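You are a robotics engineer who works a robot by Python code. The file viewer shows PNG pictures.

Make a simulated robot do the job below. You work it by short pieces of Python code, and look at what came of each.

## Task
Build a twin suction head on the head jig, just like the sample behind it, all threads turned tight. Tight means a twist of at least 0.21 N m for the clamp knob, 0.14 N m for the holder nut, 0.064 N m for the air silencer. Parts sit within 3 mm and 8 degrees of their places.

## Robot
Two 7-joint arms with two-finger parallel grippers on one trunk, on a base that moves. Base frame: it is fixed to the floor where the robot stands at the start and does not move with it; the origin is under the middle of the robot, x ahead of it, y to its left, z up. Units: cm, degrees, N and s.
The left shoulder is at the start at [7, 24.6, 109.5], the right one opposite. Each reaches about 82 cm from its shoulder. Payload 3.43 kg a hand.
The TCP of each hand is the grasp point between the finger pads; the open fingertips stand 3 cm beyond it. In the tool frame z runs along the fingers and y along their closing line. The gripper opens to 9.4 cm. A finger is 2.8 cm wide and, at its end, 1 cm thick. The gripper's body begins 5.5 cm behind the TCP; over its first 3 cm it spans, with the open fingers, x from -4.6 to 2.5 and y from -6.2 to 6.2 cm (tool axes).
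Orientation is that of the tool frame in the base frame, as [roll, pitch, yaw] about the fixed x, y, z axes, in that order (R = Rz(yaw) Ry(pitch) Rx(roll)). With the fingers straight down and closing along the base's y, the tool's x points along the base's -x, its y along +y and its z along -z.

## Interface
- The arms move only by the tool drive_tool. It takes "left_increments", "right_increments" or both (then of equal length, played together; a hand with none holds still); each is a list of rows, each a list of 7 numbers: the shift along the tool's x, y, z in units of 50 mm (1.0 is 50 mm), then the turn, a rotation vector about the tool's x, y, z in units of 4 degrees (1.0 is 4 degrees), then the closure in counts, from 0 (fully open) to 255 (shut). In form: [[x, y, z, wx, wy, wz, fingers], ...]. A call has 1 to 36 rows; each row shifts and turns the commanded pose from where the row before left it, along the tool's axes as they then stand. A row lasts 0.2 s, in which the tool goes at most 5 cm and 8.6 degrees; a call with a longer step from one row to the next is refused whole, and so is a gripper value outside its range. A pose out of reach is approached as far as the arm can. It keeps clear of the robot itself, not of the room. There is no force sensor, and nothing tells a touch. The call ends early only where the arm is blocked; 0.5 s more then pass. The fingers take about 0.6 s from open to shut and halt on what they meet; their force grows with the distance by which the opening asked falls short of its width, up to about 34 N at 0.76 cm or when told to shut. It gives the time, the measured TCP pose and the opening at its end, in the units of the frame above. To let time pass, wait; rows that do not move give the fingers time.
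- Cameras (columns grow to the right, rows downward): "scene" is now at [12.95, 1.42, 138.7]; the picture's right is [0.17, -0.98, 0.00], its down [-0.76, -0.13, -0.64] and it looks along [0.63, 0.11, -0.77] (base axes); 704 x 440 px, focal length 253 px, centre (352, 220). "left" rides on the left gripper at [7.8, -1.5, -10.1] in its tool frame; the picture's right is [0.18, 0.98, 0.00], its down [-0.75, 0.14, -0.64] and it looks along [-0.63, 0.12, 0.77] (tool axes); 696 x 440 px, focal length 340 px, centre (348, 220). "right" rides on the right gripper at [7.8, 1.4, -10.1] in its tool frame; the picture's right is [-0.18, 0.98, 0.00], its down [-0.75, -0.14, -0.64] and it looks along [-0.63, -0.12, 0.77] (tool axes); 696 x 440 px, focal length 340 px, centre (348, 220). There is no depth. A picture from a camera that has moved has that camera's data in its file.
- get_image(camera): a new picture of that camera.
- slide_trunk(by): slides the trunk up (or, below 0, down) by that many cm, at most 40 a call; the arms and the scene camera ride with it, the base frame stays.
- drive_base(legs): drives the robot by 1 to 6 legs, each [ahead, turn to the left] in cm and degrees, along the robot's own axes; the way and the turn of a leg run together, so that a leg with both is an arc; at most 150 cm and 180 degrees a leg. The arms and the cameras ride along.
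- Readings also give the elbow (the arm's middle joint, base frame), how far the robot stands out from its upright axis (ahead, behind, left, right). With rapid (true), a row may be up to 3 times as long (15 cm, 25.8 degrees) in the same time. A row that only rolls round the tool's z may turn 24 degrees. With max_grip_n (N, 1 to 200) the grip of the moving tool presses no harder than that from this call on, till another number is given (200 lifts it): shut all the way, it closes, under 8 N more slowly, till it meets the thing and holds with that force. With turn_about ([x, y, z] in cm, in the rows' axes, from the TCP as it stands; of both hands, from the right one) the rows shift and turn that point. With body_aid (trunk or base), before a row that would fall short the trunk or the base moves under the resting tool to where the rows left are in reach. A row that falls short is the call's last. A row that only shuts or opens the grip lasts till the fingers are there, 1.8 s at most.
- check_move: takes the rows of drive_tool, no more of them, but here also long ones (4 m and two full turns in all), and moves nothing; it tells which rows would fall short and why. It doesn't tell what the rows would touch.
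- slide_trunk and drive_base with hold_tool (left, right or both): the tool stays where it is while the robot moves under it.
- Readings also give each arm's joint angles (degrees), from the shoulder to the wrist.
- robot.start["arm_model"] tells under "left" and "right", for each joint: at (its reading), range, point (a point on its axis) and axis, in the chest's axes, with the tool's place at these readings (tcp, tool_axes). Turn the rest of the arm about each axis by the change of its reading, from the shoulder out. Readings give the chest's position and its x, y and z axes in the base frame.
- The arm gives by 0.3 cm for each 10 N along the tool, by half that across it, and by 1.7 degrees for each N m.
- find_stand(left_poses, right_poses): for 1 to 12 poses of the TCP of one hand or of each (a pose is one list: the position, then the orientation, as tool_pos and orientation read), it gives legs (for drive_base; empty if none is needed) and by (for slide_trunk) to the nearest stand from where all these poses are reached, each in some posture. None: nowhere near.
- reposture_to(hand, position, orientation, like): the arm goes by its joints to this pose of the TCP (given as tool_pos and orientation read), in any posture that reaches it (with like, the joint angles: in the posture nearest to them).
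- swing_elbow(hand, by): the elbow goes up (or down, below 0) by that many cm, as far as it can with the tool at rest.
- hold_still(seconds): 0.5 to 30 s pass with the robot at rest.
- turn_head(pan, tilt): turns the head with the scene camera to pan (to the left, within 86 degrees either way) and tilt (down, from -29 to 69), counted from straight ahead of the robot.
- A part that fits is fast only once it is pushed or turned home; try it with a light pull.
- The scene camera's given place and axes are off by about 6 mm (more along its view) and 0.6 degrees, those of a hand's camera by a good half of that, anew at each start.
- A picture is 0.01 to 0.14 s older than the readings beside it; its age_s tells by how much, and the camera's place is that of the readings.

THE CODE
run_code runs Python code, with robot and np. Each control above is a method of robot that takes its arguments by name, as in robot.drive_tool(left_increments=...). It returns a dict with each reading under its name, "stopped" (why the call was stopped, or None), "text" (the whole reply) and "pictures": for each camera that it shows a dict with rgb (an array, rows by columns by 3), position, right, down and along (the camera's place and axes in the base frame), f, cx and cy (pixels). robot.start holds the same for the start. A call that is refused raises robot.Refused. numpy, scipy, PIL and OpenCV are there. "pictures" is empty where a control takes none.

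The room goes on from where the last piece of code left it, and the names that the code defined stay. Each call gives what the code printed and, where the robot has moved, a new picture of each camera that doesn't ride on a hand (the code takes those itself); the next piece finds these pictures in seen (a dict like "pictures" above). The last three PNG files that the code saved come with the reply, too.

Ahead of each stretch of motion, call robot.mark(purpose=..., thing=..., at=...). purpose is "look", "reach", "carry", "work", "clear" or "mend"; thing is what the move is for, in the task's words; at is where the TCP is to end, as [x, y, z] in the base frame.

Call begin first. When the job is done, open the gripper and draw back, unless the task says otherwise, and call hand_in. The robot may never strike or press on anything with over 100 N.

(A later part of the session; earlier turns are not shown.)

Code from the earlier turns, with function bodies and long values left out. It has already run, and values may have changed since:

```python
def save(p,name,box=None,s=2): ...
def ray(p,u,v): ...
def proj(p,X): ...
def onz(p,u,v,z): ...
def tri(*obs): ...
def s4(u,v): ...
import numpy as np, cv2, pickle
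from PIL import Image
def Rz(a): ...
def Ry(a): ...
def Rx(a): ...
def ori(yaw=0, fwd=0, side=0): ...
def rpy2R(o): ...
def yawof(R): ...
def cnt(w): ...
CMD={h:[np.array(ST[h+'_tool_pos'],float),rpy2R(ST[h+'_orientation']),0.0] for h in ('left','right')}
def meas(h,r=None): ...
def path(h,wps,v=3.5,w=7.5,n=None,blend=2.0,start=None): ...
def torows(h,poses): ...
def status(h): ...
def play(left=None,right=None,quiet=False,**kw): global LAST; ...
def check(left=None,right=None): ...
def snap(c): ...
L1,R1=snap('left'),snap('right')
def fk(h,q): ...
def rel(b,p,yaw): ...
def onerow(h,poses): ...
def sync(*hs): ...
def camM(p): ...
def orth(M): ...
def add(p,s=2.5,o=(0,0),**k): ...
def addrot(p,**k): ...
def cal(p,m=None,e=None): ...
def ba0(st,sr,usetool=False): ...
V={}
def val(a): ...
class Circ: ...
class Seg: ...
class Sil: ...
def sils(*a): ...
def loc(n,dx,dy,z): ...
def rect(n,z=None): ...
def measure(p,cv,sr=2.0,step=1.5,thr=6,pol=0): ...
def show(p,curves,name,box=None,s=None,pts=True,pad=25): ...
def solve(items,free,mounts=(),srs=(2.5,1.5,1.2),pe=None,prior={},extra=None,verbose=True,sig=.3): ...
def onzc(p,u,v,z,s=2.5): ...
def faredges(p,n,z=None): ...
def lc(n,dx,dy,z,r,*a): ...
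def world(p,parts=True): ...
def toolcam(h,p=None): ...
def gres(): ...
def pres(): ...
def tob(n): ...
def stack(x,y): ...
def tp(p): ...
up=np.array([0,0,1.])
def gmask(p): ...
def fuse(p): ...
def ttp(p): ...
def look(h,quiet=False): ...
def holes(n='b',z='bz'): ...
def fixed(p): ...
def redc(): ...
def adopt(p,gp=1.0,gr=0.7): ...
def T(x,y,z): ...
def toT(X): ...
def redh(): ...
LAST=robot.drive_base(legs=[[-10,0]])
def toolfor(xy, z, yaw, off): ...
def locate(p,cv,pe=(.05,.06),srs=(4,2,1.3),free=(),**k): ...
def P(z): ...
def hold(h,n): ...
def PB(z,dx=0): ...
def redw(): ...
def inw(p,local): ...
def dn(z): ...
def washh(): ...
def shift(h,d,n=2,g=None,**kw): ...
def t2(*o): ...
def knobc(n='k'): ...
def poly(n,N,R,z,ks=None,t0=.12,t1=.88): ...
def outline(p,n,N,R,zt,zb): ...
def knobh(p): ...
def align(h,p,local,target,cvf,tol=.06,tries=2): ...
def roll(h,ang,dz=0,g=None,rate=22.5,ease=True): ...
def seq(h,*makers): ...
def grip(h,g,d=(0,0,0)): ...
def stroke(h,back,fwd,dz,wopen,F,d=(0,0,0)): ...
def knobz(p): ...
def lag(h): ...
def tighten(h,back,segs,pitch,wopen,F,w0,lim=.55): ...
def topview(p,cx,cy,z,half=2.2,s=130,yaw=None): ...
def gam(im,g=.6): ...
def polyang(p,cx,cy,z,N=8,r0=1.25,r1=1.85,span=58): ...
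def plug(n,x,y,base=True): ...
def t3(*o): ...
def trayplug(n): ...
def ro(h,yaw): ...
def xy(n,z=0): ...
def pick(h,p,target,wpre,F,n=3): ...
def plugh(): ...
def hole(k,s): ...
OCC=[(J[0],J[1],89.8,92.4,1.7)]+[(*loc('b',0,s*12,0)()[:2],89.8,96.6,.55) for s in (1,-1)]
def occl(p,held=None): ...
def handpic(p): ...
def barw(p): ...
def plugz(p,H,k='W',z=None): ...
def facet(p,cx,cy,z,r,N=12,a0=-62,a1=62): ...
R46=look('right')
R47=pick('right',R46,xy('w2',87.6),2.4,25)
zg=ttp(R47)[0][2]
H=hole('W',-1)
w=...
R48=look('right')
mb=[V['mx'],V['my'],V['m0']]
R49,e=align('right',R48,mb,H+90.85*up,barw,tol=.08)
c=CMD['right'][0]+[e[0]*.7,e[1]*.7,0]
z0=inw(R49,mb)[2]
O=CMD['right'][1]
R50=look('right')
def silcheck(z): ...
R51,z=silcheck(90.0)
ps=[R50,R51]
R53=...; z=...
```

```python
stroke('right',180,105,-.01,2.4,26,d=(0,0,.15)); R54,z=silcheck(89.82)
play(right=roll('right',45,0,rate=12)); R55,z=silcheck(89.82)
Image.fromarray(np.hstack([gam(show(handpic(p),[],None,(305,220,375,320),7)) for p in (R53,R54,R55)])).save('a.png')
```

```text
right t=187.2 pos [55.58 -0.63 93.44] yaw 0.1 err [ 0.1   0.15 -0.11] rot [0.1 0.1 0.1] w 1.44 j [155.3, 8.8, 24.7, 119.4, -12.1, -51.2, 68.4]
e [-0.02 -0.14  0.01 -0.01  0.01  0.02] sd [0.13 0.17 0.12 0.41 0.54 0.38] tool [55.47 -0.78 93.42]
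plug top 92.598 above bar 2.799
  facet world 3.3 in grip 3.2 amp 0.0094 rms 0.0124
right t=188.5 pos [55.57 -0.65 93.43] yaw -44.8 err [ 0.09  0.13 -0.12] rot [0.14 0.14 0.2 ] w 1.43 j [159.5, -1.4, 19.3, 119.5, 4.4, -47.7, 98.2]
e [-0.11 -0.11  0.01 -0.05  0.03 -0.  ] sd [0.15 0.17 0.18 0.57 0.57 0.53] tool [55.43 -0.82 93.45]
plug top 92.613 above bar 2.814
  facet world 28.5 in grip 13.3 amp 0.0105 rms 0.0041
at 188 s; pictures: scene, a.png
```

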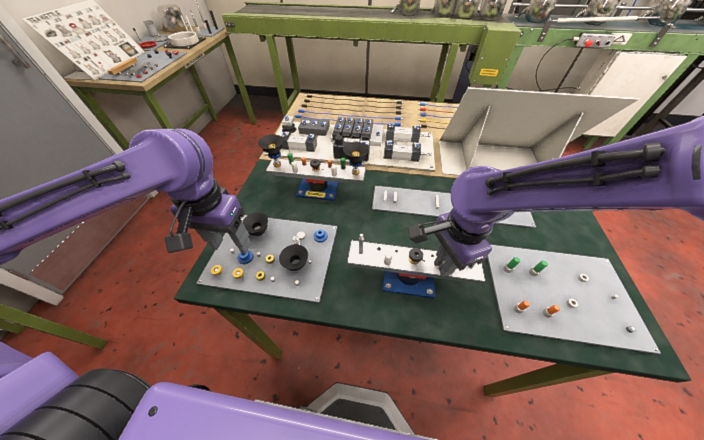

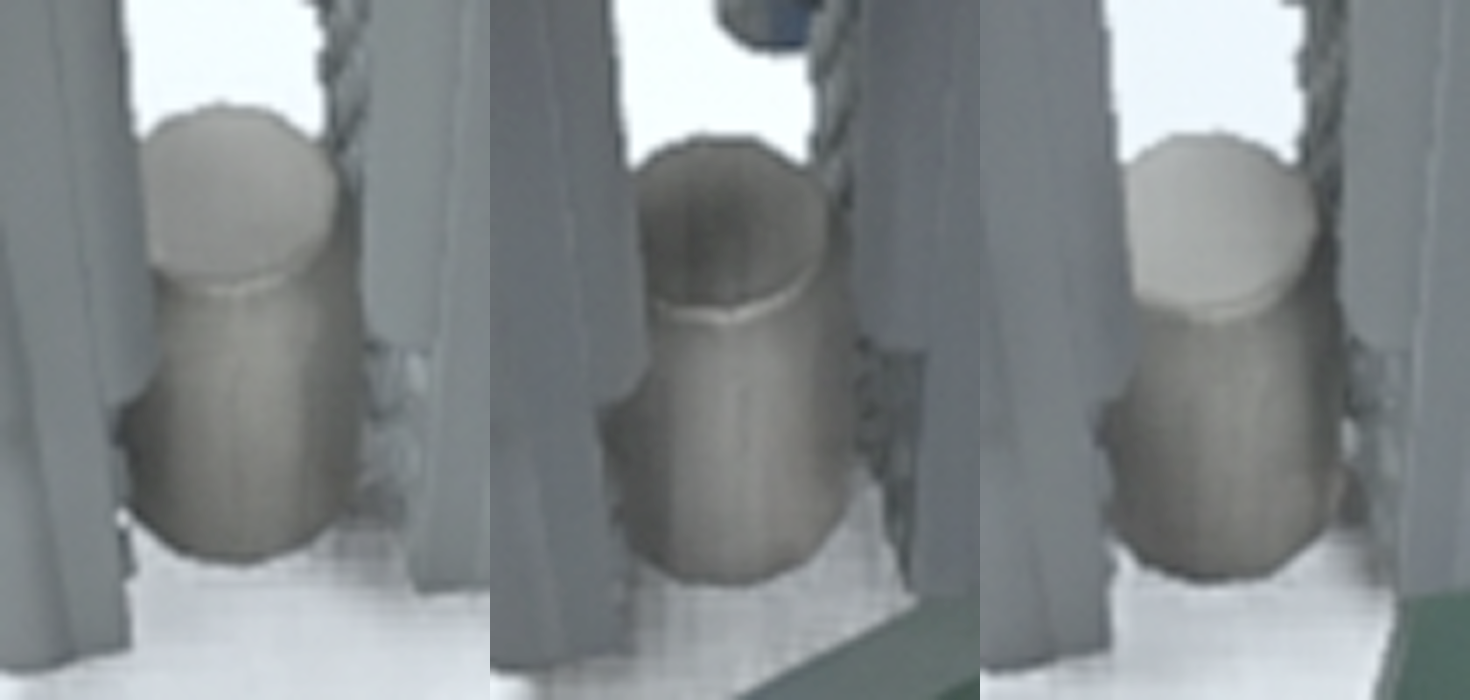

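```python
OCC.append((H[0],H[1],89.8,92.6,.8)); HELD=None
def clearance(c,yaw,ztip,w,obs):
    """least gap between the fingers (opening w) and upright cylinders (x,y,z0,z1,r)"""
    best=9
    for x,y,z0,z1,r in obs:
        if z1<ztip-.2: continue
        d=Rz(-yaw)@[x-c[0],y-c[1],0]; hh=z1-ztip
        th=1.05+.15*min(hh,2.2) if hh<2.1 else (1.95+.07*(hh-2.1))
        dx=max(abs(d[0])-1.42,0); dy=max(abs(d[1])-(w/2+.12+th),w/2-abs(d[1]),0)
        best=min(best,np.hypot(dx,dy)-r)
    return best
obs=list(OCC)
for k,s,zt,w in (('O',1,90.7,2.0),('O',-1,90.7,2.0),('G',1,91.3,2.2),('G',-1,91.3,2.2)):
    h=hole(k,s); cl=[(round(clearance(h,y,zt,w,obs),2),y) for y in range(-60,150,5)]; print(k,s,sorted(cl)[::-1][:6])
    obs.append((h[0],h[1],89.8,89.8+V[k+'h'],V[k+'R']))
```

```text
O 1 [(np.float64(0.47), 75), (np.float64(0.46), 80), (np.float64(0.44), 70), (np.float64(0.43), 85), (np.float64(0.39), 65), (np.float64(0.37), 90)]
O -1 [(np.float64(0.47), 140), (np.float64(0.47), 135), (np.float64(0.47), -40), (np.float64(0.47), -45), (np.float64(0.44), 145), (np.float64(0.44), 130)]
G 1 [(np.float64(0.95), 85), (np.float64(0.84), 80), (np.float64(0.74), 90), (np.float64(0.57), 140), (np.float64(0.57), -40), (np.float64(0.56), 145)]
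G -1 [(np.float64(0.96), 130), (np.float64(0.96), -50), (np.float64(0.82), 135), (np.float64(0.82), -45), (np.float64(0.76), 125), (np.float64(0.76), -55)]
at 188 s; pictures: none, as the robot has not moved
```

```python
robot.mark(purpose='clear',thing='air silencer',at=(H+97*up).tolist())
adopt(R55,.5,0); c=CMD['right'][0].copy()
play(right=seq('right',lambda:grip('right',cnt(2.6)),lambda:path('right',[(c+3.0*up,)],n=2)),quiet=True,max_grip_n=200)
robot.mark(purpose='reach',thing='orange plug',at=xy('o1',88.1).tolist())
w=path('right',[(T(-6,-10,97),ori(-42)),(T(-5.8,-19,96),None,cnt(2.8)),(xy('o1',92.5),),(xy('o1',90.2),)],v=3.4); check(right=w)
play(right=w)
R56=look('right')
locate(R56,faredges(R56,'rt')+trayplug('o1')+trayplug('o2')+trayplug('g1')+trayplug('g2'))
_=show(R56,faredges(R56,'rt')+trayplug('o1')+trayplug('o2')+trayplug('g1')+trayplug('g2'),'a.png',(100,130,600,440),3)
```

```text
every row is in reach
right t=192.1 pos [ 57.41 -18.86  90.02] yaw -42.0 err [-0.1   0.13 -0.18] rot [ 0. -0. -0.] w 2.75 j [164.8, 48.3, 2.6, 129.5, -47.4, -63.3, 113.2]
right #77 tool [ 57.48 -18.94  89.94] yaw -41.92 tilt [ 0.02 -0.05] | minus cmd [-0.03  0.05 -0.26] cam-reading [ 0.15 -0.16 -0.17]
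n 191 med 0.20 | 
e [-0.04 -0.04  0.04 -0.03  0.01 -0.07] sd [0.12 0.15 0.14 0.5  0.38 0.33] tool [ 57.44 -18.99  89.98]
a.png box (100, 130, 600, 440) s 3
at 192 s; pictures: scene, a.png
```

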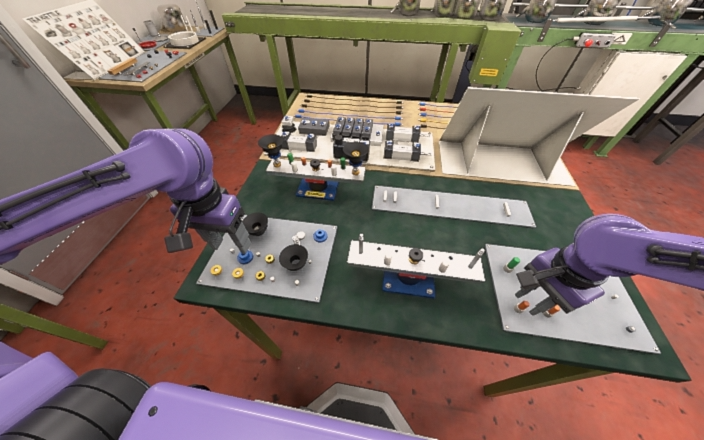

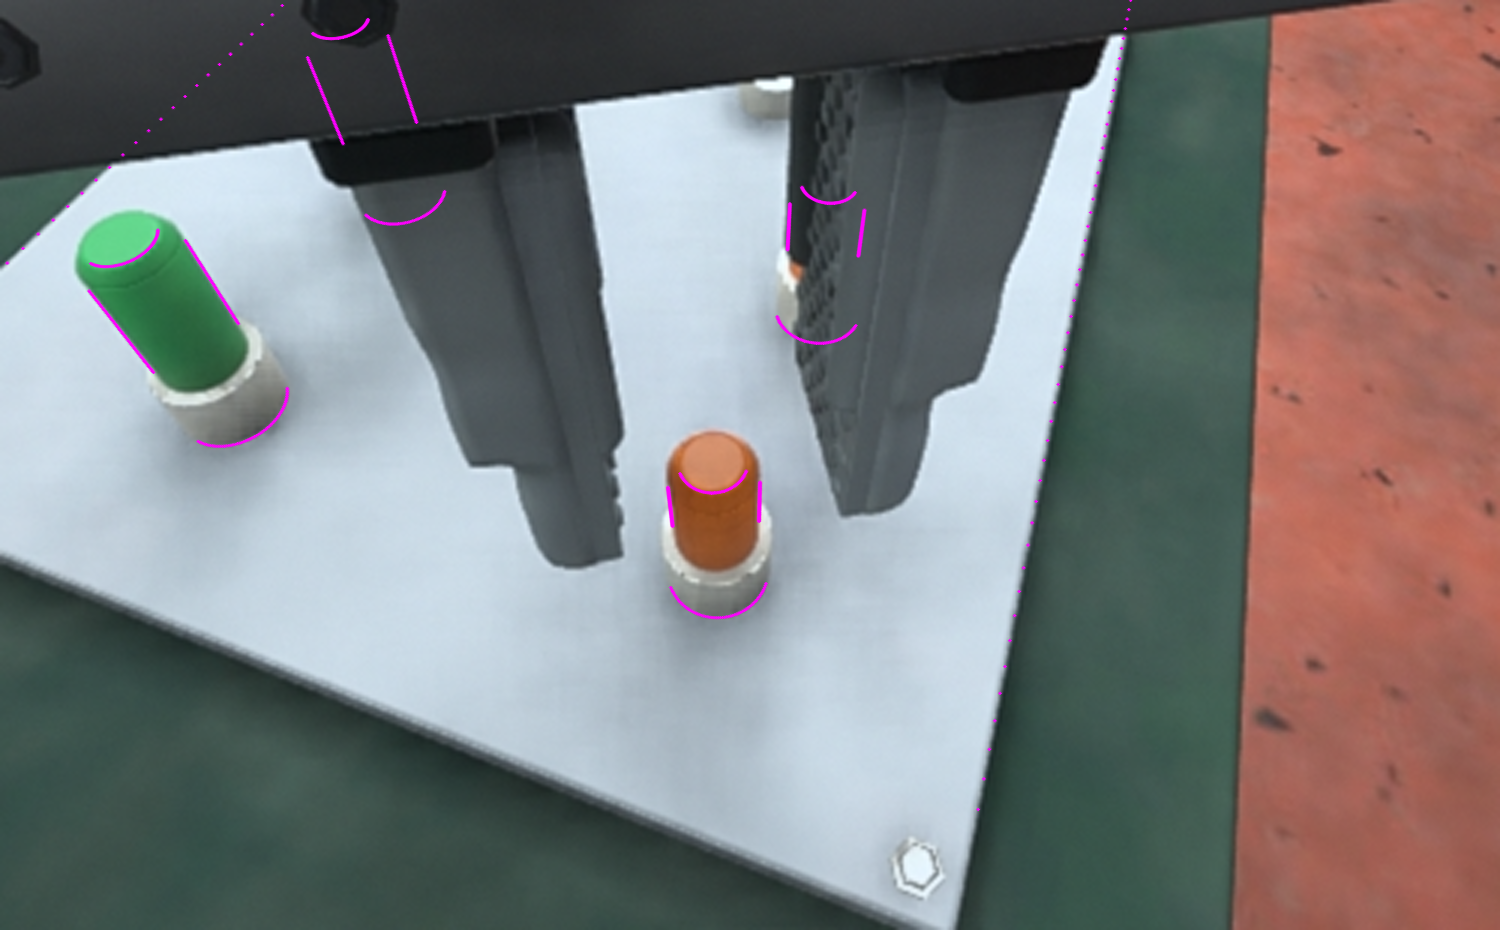

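```python
def inhand(p,k,bottom=True):
    V.update(mh=V[k+'h'],mR=V[k+'R']); cv=[Circ('mx','my',V['m0']+V['mh']-.25,'mR',140,220),Circ('mx','my','m0','mR',-60,60)]
    solve([(handpic(p),cv[1])],['mx','my'],srs=(4,2,1.3),prior={'my':(.02,.02)}); return [V['mx'],V['my'],V['m0']]
R57=pick('right',R56,xy('o1',88.1),2.2,200)
locate(R57,faredges(R57,'rt')+trayplug('o1')[2:3]+trayplug('g1'))
zg=ttp(R57)[0][2]; print('tool-part',ttp(R57)[0]-xy('o1'))
V.update(mx=0,my=0,m0=84.2-zg,mt=.48); mb=inhand(R57,'O')
H=hole('O',-1); HELD=(V['m0'],V['m0']+2.4,.7)
robot.mark(purpose='carry',thing='orange plug',at=(H+93.7*up).tolist())
c=CMD['right'][0].copy()
w=seq('right',lambda:[(c+z*up,CMD['right'][1],255) for z in (.5,1.6)],lambda:path('right',[(c+7*up,),(T(-6,-15,99.3),),(T(-4,-7.5,99.5),),(H+99*up,),(toolfor(H,95.8,-42,mb),)],v=3.2))
play(right=w)
R58=look('right'); locate(R58,barw(R58)); mb=inhand(R58,'O')
print('shoulder',inw(R58,mb),H)
Image.fromarray(np.hstack([show(handpic(R57),plugh(),None,(290,200,390,340),5),show(handpic(R58),plugh(),None,(290,200,390,340),5),show(R58,barw(R58),None,(200,160,480,440),2.5)])).save('a.png')
```

```text
right t=193.9 pos [ 57.47 -18.72  88.09] yaw -42.0 err [-0.12  0.27 -0.23] rot [ 0. -0. -0.] w 1.26 j [161.0, 47.8, 2.9, 129.1, -50.5, -59.9, 113.5]
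right #78 tool [ 57.52 -18.84  88.07] yaw -41.98 tilt [-0.   -0.05] | minus cmd [-0.07  0.14 -0.25] cam-reading [ 0.09 -0.25 -0.04]
n 151 med 0.14 | 
e [ 0.03 -0.08  0.07 -0.05 -0.01  0.01] sd [0.14 0.15 0.16 0.51 0.43 0.41] tool [ 57.55 -18.94  88.15]
tool-part [ 0.04  0.05 88.15]
n 16 med 0.13 | mx=0.065(0.007) my=0.018(0.011)
right t=197.4 pos [57.9   2.12 95.78] yaw -42.0 err [ 0.04  0.09 -0.02] rot [ 0. -0. -0.] w 1.25 j [137.2, 27.4, 46.5, 110.6, -32.7, -75.4, 137.6]
right #79 tool [57.95  2.12 95.77] yaw -41.88 tilt [ 0.03 -0.06] | minus cmd [ 0.1   0.09 -0.03] cam-reading [ 0.11 -0.01 -0.03]
n 71 med 0.12 | 
e [-0.05 -0.07 -0.05  0.01  0.03 -0.  ] sd [0.18 0.18 0.2  0.5  0.57 0.45] tool [57.9   2.05 95.72]
n 15 med 0.21 | mx=0.054(0.007) my=0.018(0.012)
shoulder [57.96  2.03 91.77] [57.92  2.    0.  ]
at 197 s; pictures: scene, a.png
```

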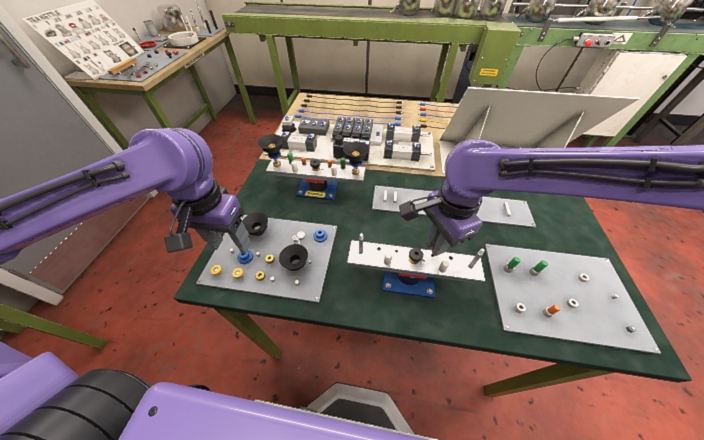

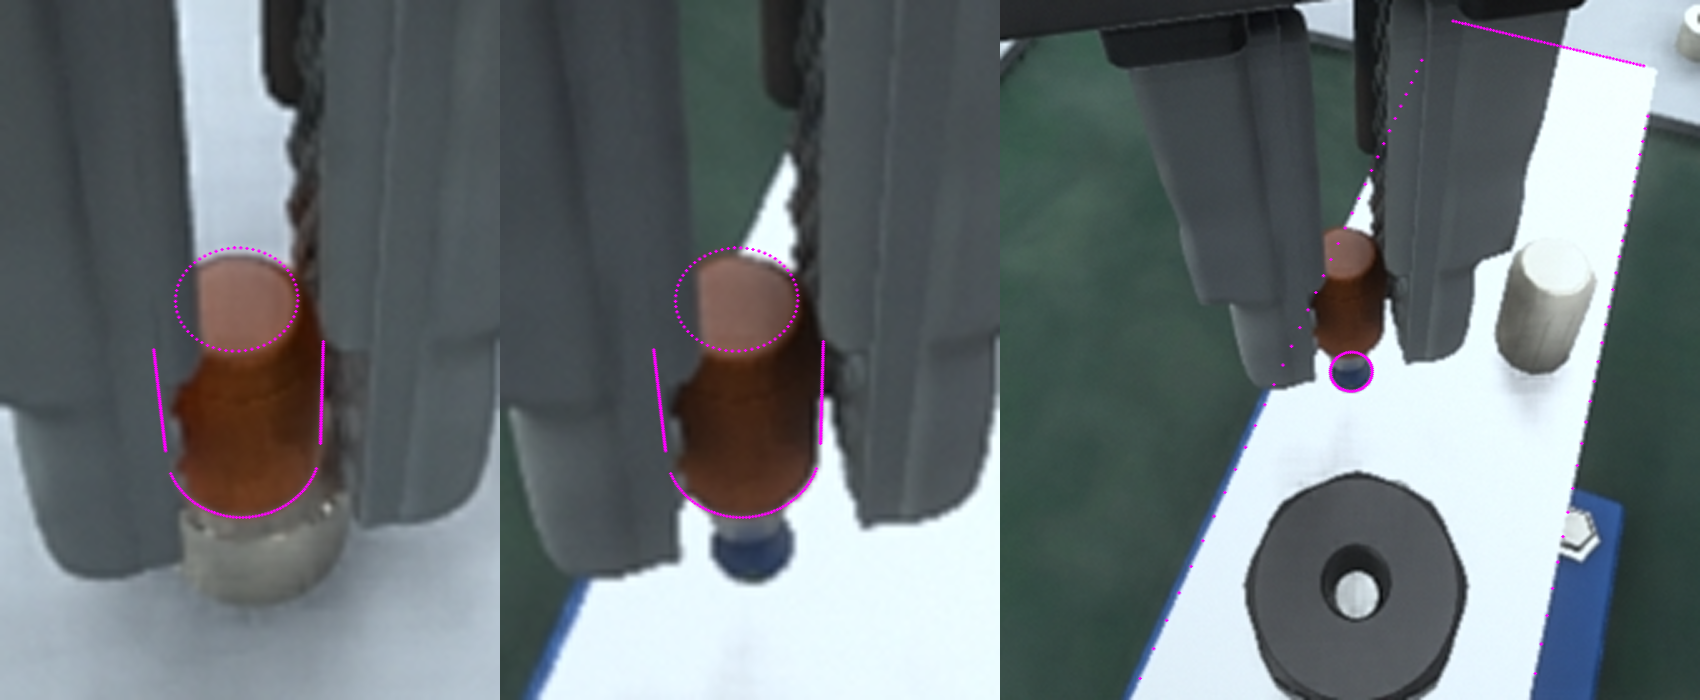

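```python
mb[0]=.025
def descend(h,p,local,H,zs,gain=.8,**kw):
    q=inw(p,local); c=CMD[h][0]+np.r_[(H-q)[:2]*gain,0]; O=CMD[h][1]
    play(**{h:[(c+(z-q[2])*up,O,CMD[h][2]) for z in zs]},quiet=True,**kw)
    p=look(h,True); locate(p,barw(p),verbose=False,srs=(3,1.3)); q=inw(p,local); print('aim',zs[-1],'is',q[2].round(2),'off',(q-H)[:2],'w',LAST[h+'_gripper_width']); return p
R59=descend('right',R58,mb,H,(91.5,91.2,90.95,90.7,90.45))
_=show(handpic(R59),plugh(),'a.png',(290,200,390,340),5)
```

```text
e [-0.05 -0.01  0.04 -0.    0.02  0.01] sd [0.21 0.48 0.21 0.59 0.57 0.45] tool [57.84  1.98 94.4 ]
aim 90.45 is 90.45 off [-0.04 -0.02] w 1.25
a.png box (290, 200, 390, 340) s 5
at 199 s; pictures: scene, a.png
```

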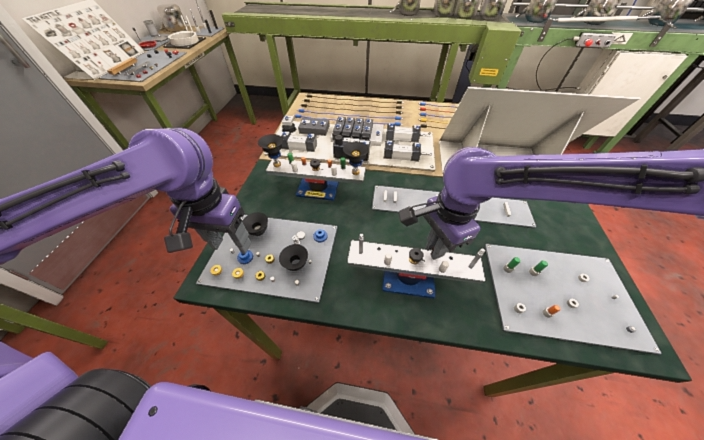

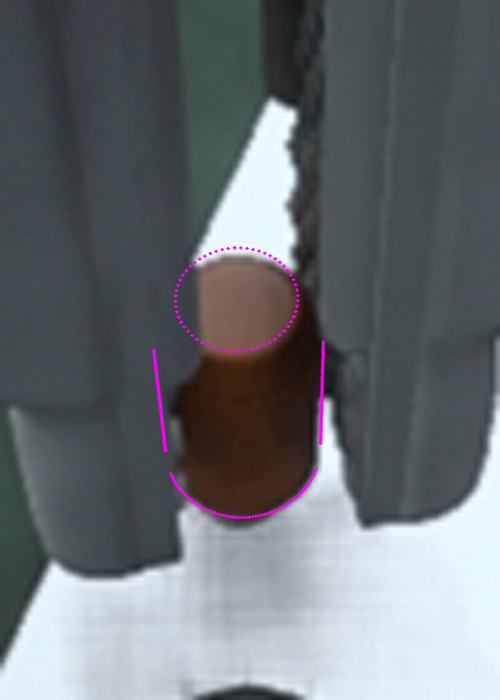

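```python
robot.mark(purpose='work',thing='orange plug',at=(H+93.7*up).tolist())
R60=descend('right',R59,mb,H,(90.2,89.95,89.7,89.5,89.35,89.35),gain=.5)
V['Ot']=.48; plugz(R60,H,'O',z=92.2)
Image.fromarray(np.hstack([show(handpic(p),plugh(),None,(290,200,390,340),6) for p in (R59,R60)])).save('a.png')
```

```text
e [-0.05 -0.01  0.03 -0.    0.02  0.02] sd [0.21 0.48 0.2  0.58 0.58 0.44] tool [57.86  2.04 93.72]
aim 89.35 is 89.77 off [-0.02  0.04] w 1.25
plug top 92.055 above bar 2.257
at 200 s; pictures: scene, a.png
```

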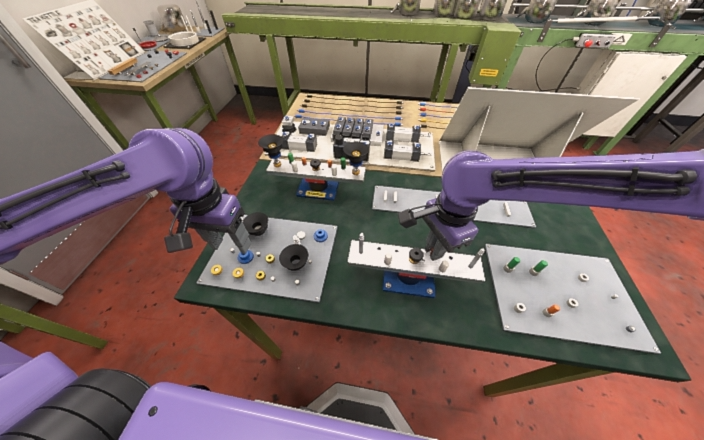

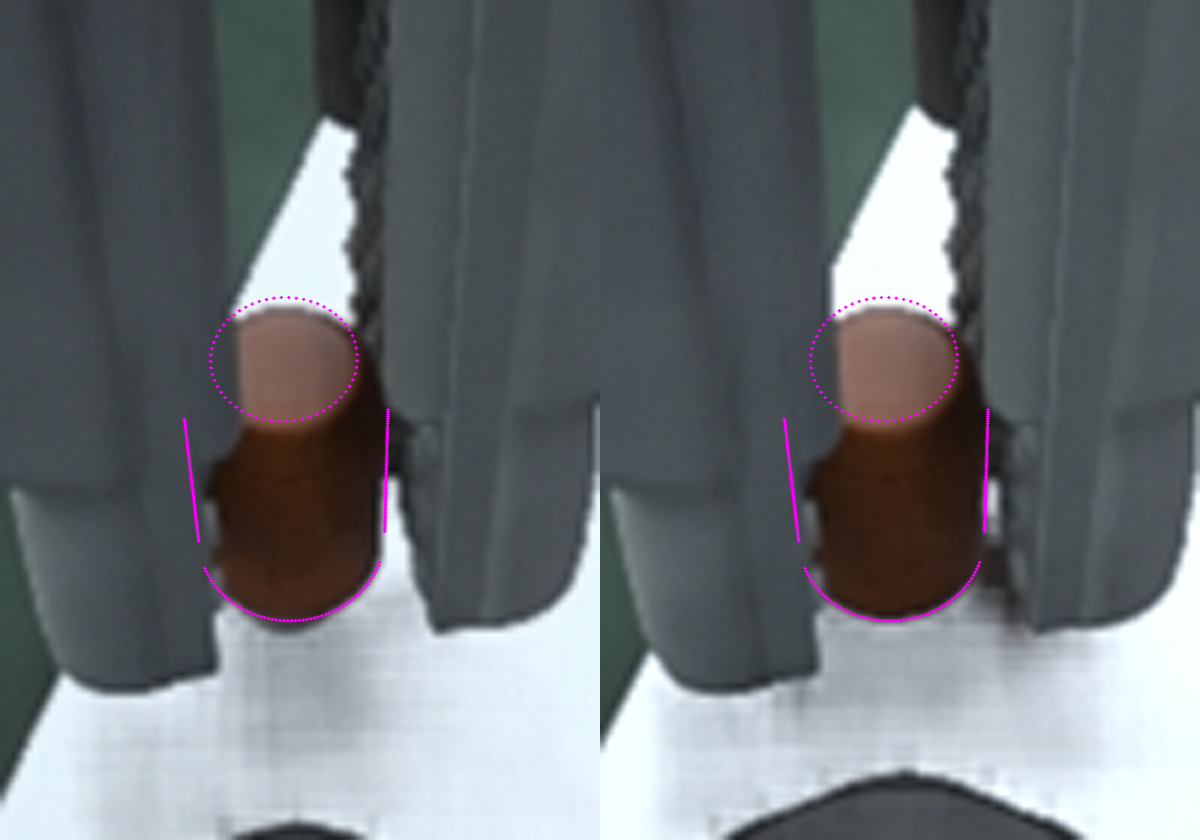

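```python
def pulltest(h,p,local,H,F=3,rise=.55):
    q=inw(p,local); pre=q[2]-(AIM); c=CMD[h][0].copy(); O=CMD[h][1]
    play(**{h:[(c+z*up,O,255) for z in (pre*.5,pre,pre,pre+rise*.4,pre+rise*.8,pre+rise)]},max_grip_n=F,quiet=True)
    p2=look(h,True); locate(p2,barw(p2),verbose=False,srs=(3,1.3)); print('hand rose',(inw(p2,local)[2]-q[2]).round(2),'w',LAST[h+'_gripper_width']); return p2
AIM=89.35
R61=pulltest('right',R60,mb,H); plugz(R61,H,'O',z=92.15)
Image.fromarray(np.hstack([show(handpic(p),plugh(),None,(290,200,390,340),6) for p in (R60,R61)])).save('a.png')
```

```text
e [-0.09 -0.03 -0.01 -0.    0.03 -0.03] sd [0.21 0.48 0.2  0.59 0.57 0.44] tool [57.85  2.04 94.28]
hand rose 0.56 w 1.36
plug top 92.421 above bar 2.622
at 202 s; pictures: scene, a.png
```

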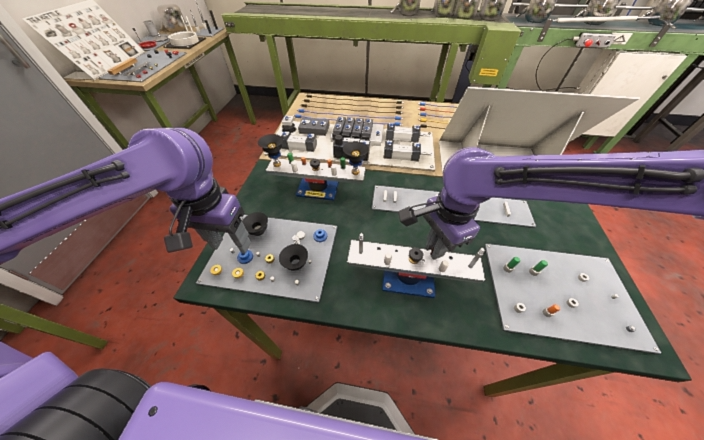

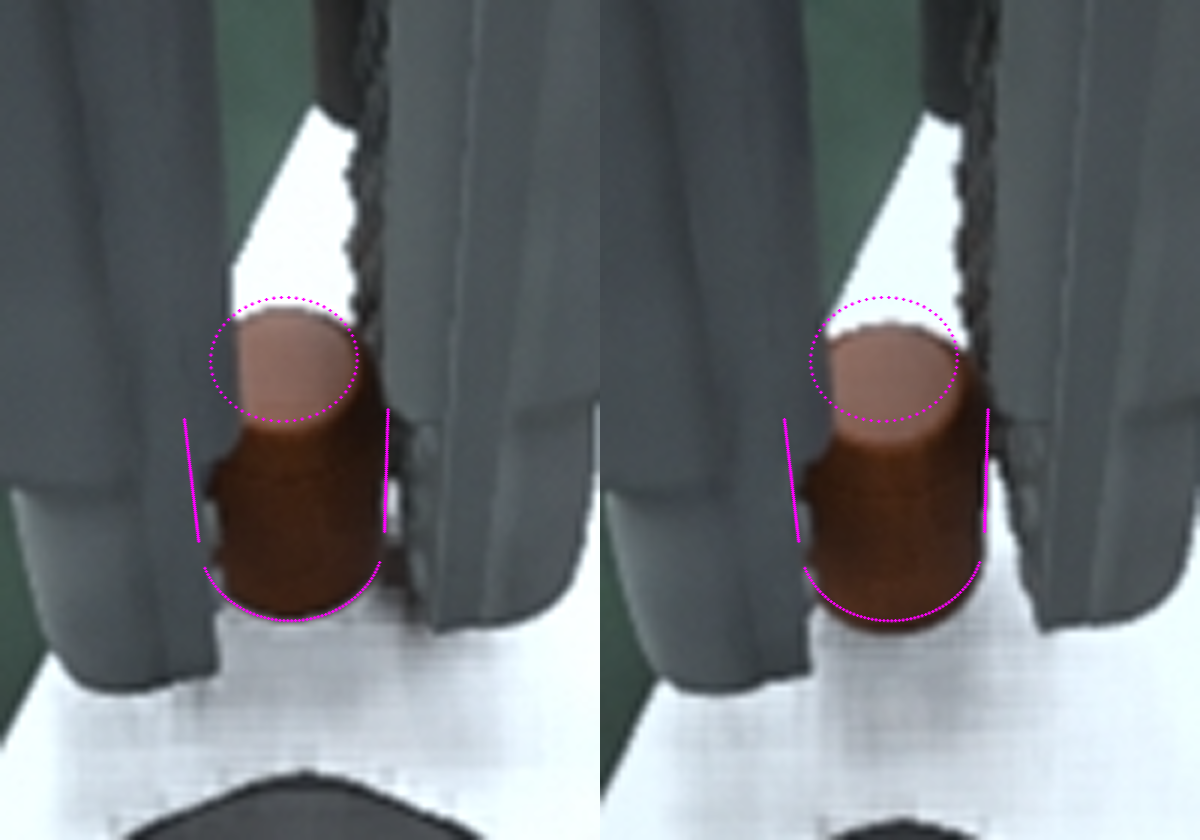

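```python
robot.mark(purpose='mend',thing='orange plug',at=(H+93.7*up).tolist())
play(right=grip('right',cnt(1.9))+grip('right',cnt(1.9)),max_grip_n=200)
R62=look('right',True); locate(R62,barw(R62),verbose=False,srs=(3,1.3)); plugz(R62,H,'O',z=92.2)
def plugw(k,H,z): return [Circ(H[0],H[1],z+V[k+'h'],V[k+'t']),Circ(H[0],H[1],z,V[k+'R'],-80,80)]
V['Oh']=2.3
Image.fromarray(np.hstack([show(p,plugw('O',H,89.8),None,(290,200,390,340),6) for p in (R60,R61,R62)])).save('a.png')
```

```text
right t=202.4 pos [57.94  2.16 94.23] yaw -41.8 err [ 0.08  0.16 -0.12] rot [ 0.08 -0.21  0.2 ] w 1.94 j [135.8, 27.2, 45.9, 111.0, -35.0, -73.3, 137.7]
e [-0.08 -0.02  0.05 -0.01  0.03 -0.02] sd [0.21 0.48 0.2  0.58 0.57 0.44] tool [57.92  2.1  94.23]
plug top 92.054 above bar 2.255
at 202 s; pictures: scene, a.png
```

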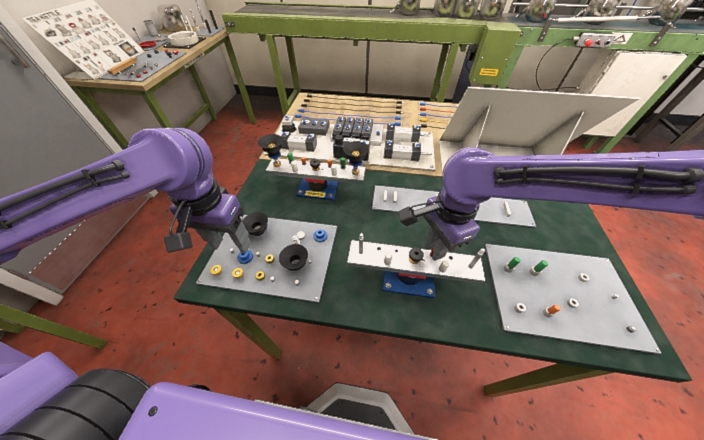

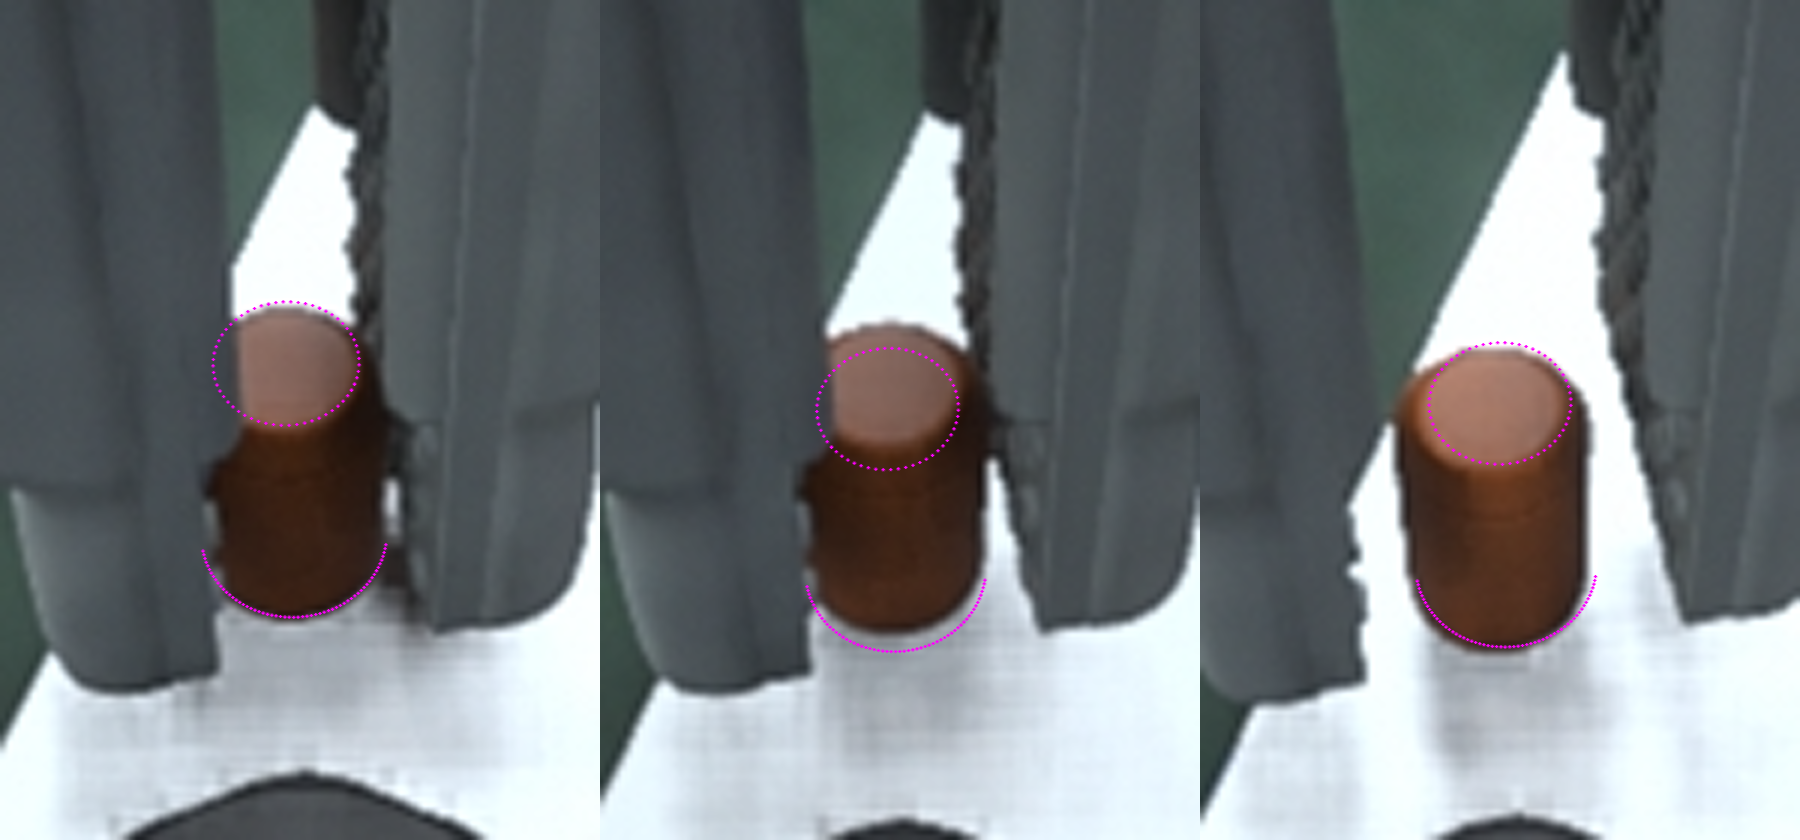

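```python
ims=[]
for k,dx,dy,h0 in (('O',1.6,4.0,2.3),('G',1.6,8.0,3.3),('W',-1.6,5.9,2.8)):
  for s in (1,-1):
    q=loc('s',dx,s*dy,0)(); V.update(tx=q[0],ty=q[1],tz=V['sz']+h0,tb=V['sz'])
    cv=[Circ('tx','ty','tz',V[k+'t'],-70,70),Circ('tx','ty','tz',V[k+'t'],130,230)]+sils('tx','ty',V['sz']+(.3 if k!='G' else 2),V['sz']+h0-.6,V[k+'R'])+([Circ('tx','ty',V['sz'],V[k+'R'],-60,60)] if k!='G' else [])
    solve([(L1,c) for c in cv],['tx','ty','tz'],srs=(2,1.3),prior={'tx':(q[0],.04),'ty':(q[1],.04)},verbose=False); print(k,s,round(V['tz']-V['sz'],3),(np.array([V['tx'],V['ty'],0])-q)[:2])
    if k=='O': uv=proj(cal(L1),q+90.9*up).astype(int); ims.append(show(L1,cv,None,(uv[0]-22,uv[1]-30,uv[0]+22,uv[1]+30),13))
V.update(tx=H[0],ty=H[1],tz=92.1)
cv=[Circ('tx','ty','tz',V['Ot'],-70,70),Circ('tx','ty','tz',V['Ot'],140,220)]+sils('tx','ty',90.1,91.5,V['OR'])+[Circ('tx','ty',V['bz'],V['OR'],-60,60)]
R62.pop('fl'); solve([(R62,c) for c in cv],['tx','ty','tz'],srs=(2,1.3)); print(V['tz']-V['bz'],H)
ims.append(show(R62,cv,None,(315,250,365,315),12))
Image.fromarray(np.hstack(ims)).save('a.png')
```

```text
O 1 2.287 [0.02 0.01]
O -1 2.311 [ 0.03 -0.01]
G 1 3.256 [-0.01  0.01]
G -1 3.356 [-0.01  0.01]
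W 1 2.786 [-0.01 -0.  ]
W -1 2.812 [ 0.01 -0.02]
n 68 med 0.15 | tx=57.938(0.005) ty=2.083(0.006) tz=92.143(0.014)
2.3438604867718595 [57.92  2.    0.  ]
at 202 s; pictures: a.png
```

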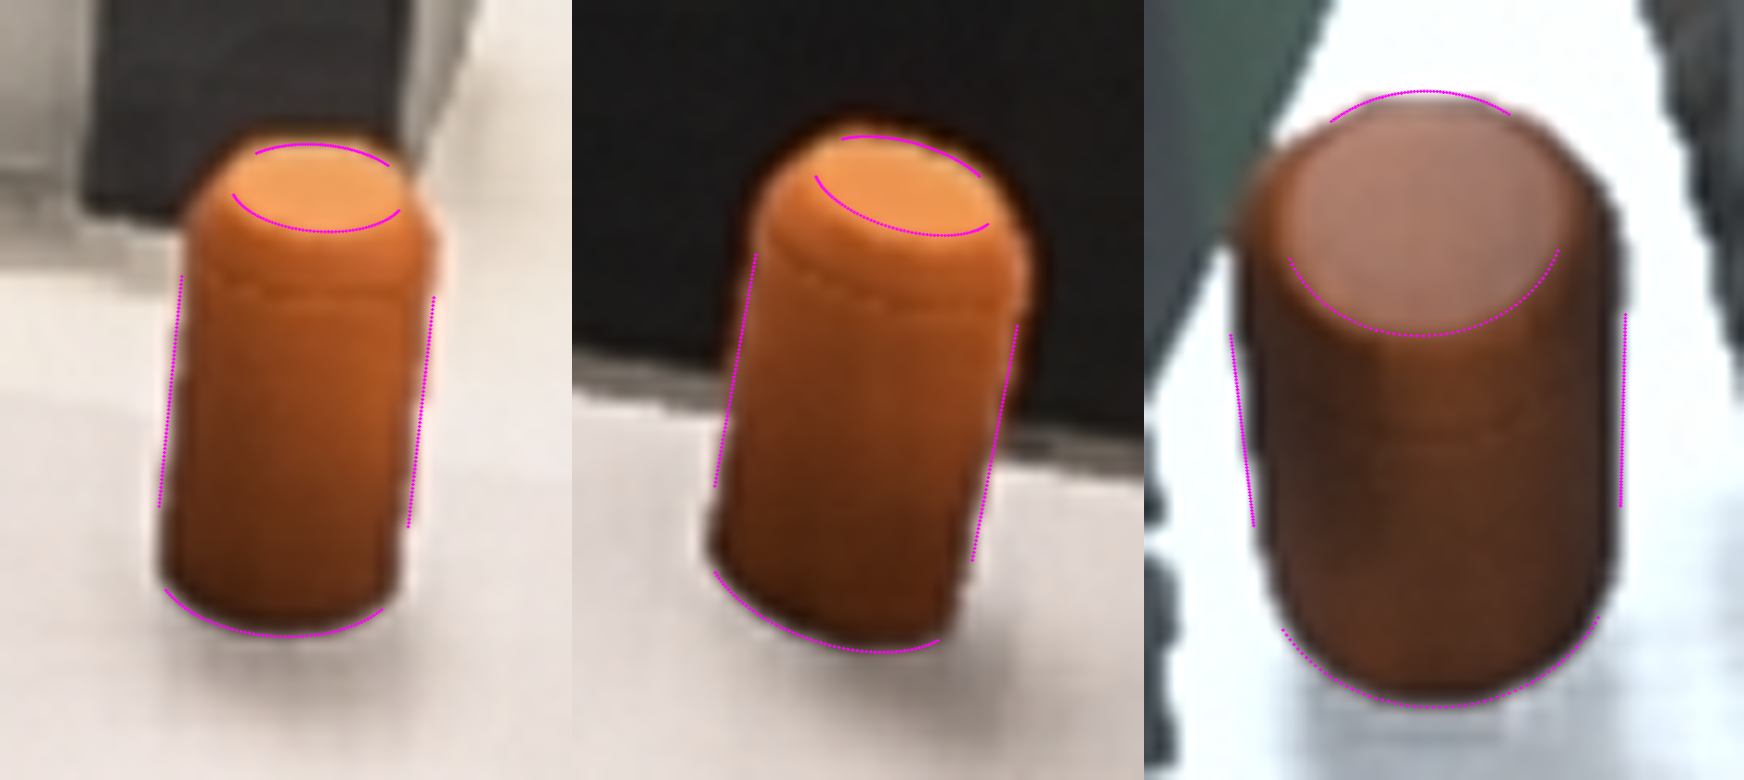

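```python
OCC.append((H[0],H[1],89.8,92.1,.7)); HELD=None; V.update(Gh=3.3,G0=84.3,Oh=2.3,O0=84.24)
robot.mark(purpose='clear',thing='orange plug',at=(H+97*up).tolist())
c=CMD['right'][0].copy()
play(right=path('right',[(c+2.3*up,)],n=2),quiet=True)
robot.mark(purpose='reach',thing='green plug',at=xy('g1',88.8).tolist())
play(right=path('right',[(T(6,-9,97.5),ori(-46)),(T(6,-18,96.5),ori(-50),cnt(3.0)),(xy('g1',93.5),),(xy('g1',91.2),)],v=3.4))
R63=look('right')
locate(R63,faredges(R63,'rt')+trayplug('g1')+trayplug('o2')+trayplug('g2'))
_=show(R63,faredges(R63,'rt')+trayplug('o2')+trayplug('g1')+trayplug('g2'),'a.png',(100,130,600,440),3)
```

```text
right t=205.8 pos [ 66.97 -16.02  91.16] yaw -50.1 err [-0.09 -0.   -0.04] rot [ 0.22  0.05 -0.1 ] w 2.95 j [138.4, 52.8, 31.0, 106.9, -44.6, -79.6, 123.9]
right #84 tool [ 67.05 -16.06  91.14] yaw -50.11 tilt [0.17 0.04] | minus cmd [-0.02 -0.04 -0.06] cam-reading [ 0.15 -0.07 -0.04]
n 225 med 0.17 | 
e [-0.06 -0.03  0.    0.04 -0.09 -0.02] sd [0.15 0.13 0.12 0.42 0.38 0.32] tool [ 67.   -16.08  91.14]
a.png box (100, 130, 600, 440) s 3
at 206 s; pictures: scene, a.png
```

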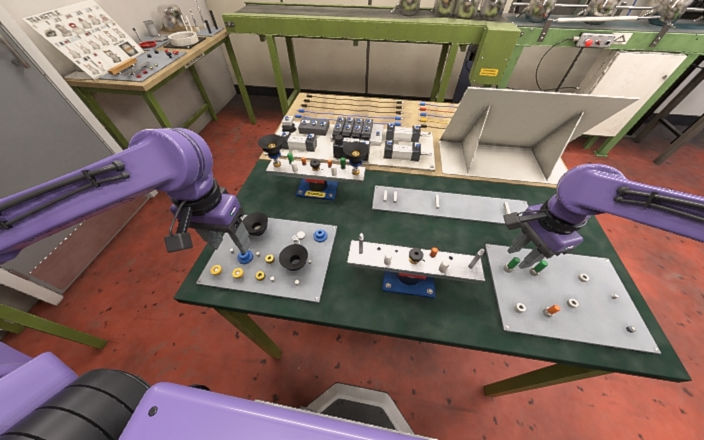

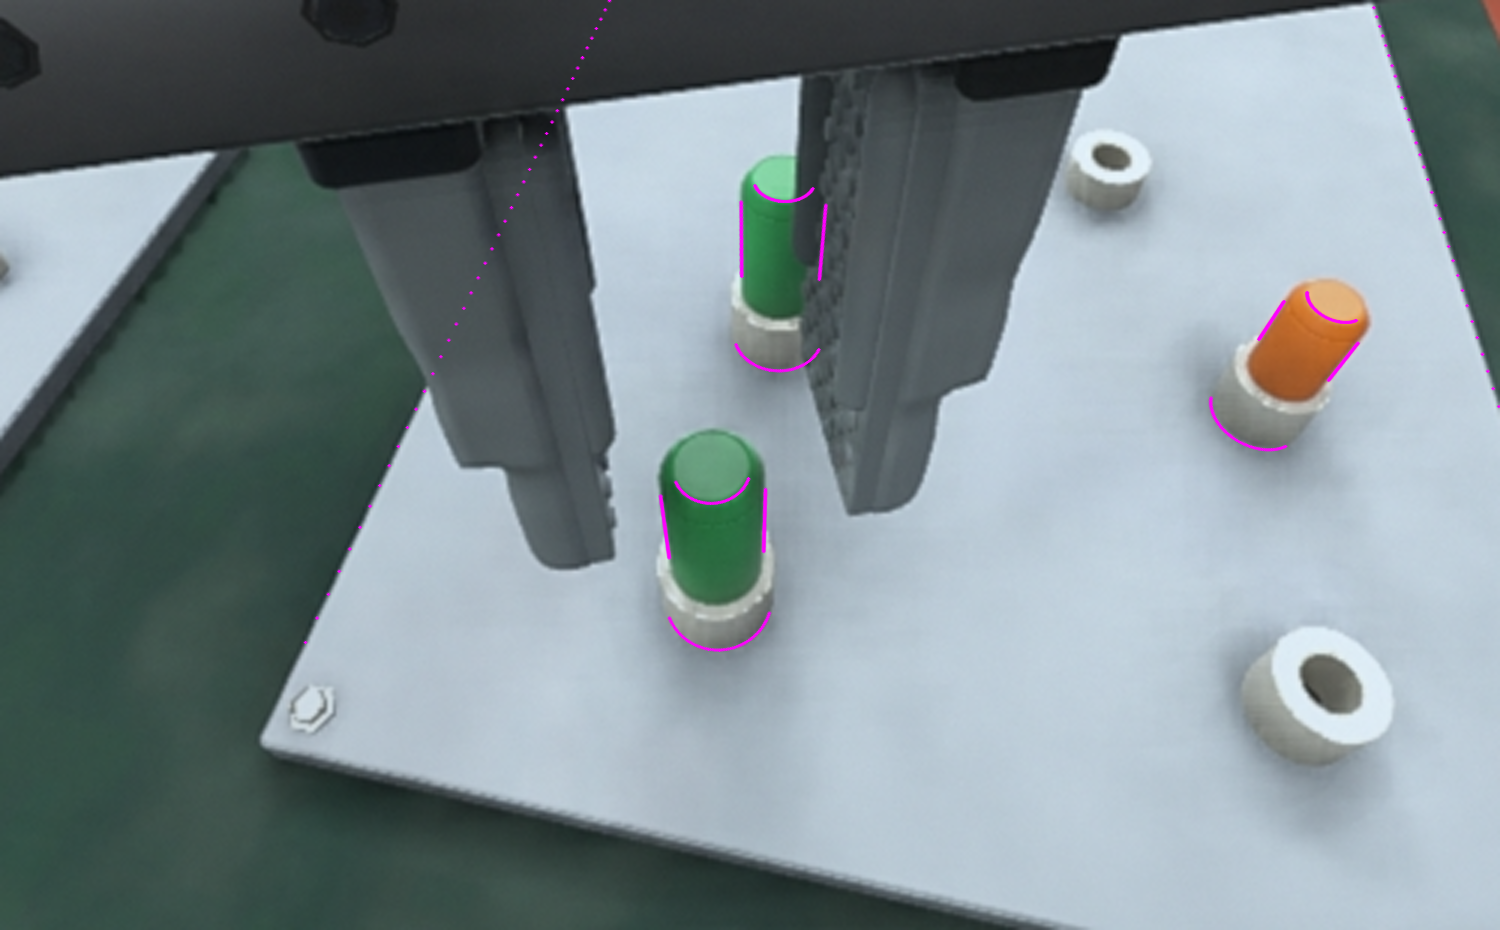

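```python
def fetchplug(p,n,k,grip_above,wpre,others):
    global HELD
    q=pick('right',p,xy(n,V[k+'0']+grip_above+3),wpre,200)
    locate(q,faredges(q,'rt')+trayplug(n)[2:3]+sum([trayplug(o) for o in others],[]),verbose=False)
    zg=ttp(q)[0][2]; print('tool-part',ttp(q)[0]-xy(n))
    V.update(mx=0,my=0,m0=V[k+'0']-zg,mt=V[k+'t'],mh=V[k+'h'],mR=V[k+'R']); HELD=(V['m0'],V['m0']+V[k+'h'],V[k+'R'])
    return q,inhand(q,k)
def inhand(p,k):
    cv=[Circ('mx','my',V['m0']+V['mh'],'mt',-50,70),Circ('mx','my','m0',V['mR']-.03,-60,60)]
    solve([(handpic(p),c) for c in cv],['mx','my'],srs=(4,2,1.3),prior={'my':(.02,.02)}); return [V['mx'],V['my'],V['m0']]
def liftrows(h='right',zs=(.5,1.6)): return [(CMD[h][0]+z*up,CMD[h][1],CMD[h][2]) for z in zs]
R64,mb=fetchplug(R63,'g1','G',1.5,2.4,['o2','g2'])
H=hole('G',-1)
robot.mark(purpose='carry',thing='green plug',at=(H+94.3*up).tolist())
c=CMD['right'][0].copy()
play(right=seq('right',liftrows,lambda:path('right',[(c+6.5*up,),(T(6.3,-17,98.8),),(T(5.8,-9.5,98.8),),(H+98.5*up,),(toolfor(H,96.4,-50,mb),)],v=3.2)))
R65=look('right'); locate(R65,barw(R65)); mb=inhand(R65,'G')
print('shoulder',inw(R65,mb),H)
Image.fromarray(np.hstack([show(handpic(R64),plugh(),None,(290,200,390,340),5),show(handpic(R65),plugh(),None,(290,200,390,340),5),show(R65,barw(R65),None,(200,160,480,440),2.5)])).save('a.png')
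```

```text
right t=207.5 pos [ 67.05 -16.06  88.61] yaw -50.2 err [-0.08 -0.1  -0.25] rot [ 0.35 -0.1  -0.2 ] w 1.45 j [135.3, 52.0, 30.2, 106.4, -47.3, -75.6, 122.9]
right #85 tool [ 67.12 -16.06  88.56] yaw -50.18 tilt [ 0.24 -0.08] | minus cmd [-0.01 -0.1  -0.29] cam-reading [ 0.14  0.   -0.09]
e [ 0.01 -0.04  0.11 -0.03 -0.01 -0.  ] sd [0.16 0.15 0.11 0.46 0.41 0.34] tool [ 67.14 -16.1   88.68]
tool-part [ 0.07 -0.08 88.68]
n 36 med 0.23 | mx=-0.071(0.006) my=0.021(0.008)
right t=210.6 pos [59.06 -1.89 96.27] yaw -50.1 err [-0.07 -0.01 -0.13] rot [ 0.27 -0.17 -0.1 ] w 1.45 j [141.6, 32.8, 41.4, 113.2, -32.4, -76.0, 141.0]
right #86 tool [59.1  -1.92 96.34] yaw -50.09 tilt [ 0.23 -0.04] | minus cmd [-0.03 -0.04 -0.06] cam-reading [ 0.09 -0.06  0.13]
n 58 med 0.15 | 
e [-0.02 -0.08 -0.   -0.04  0.01  0.01] sd [0.18 0.2  0.23 0.56 0.57 0.52] tool [59.09 -2.01 96.34]
n 35 med 0.25 | mx=-0.072(0.005) my=0.021(0.008)
shoulder [59.06 -1.93 91.96] [59.1  -1.81  0.  ]
at 211 s; pictures: scene, a.png
```

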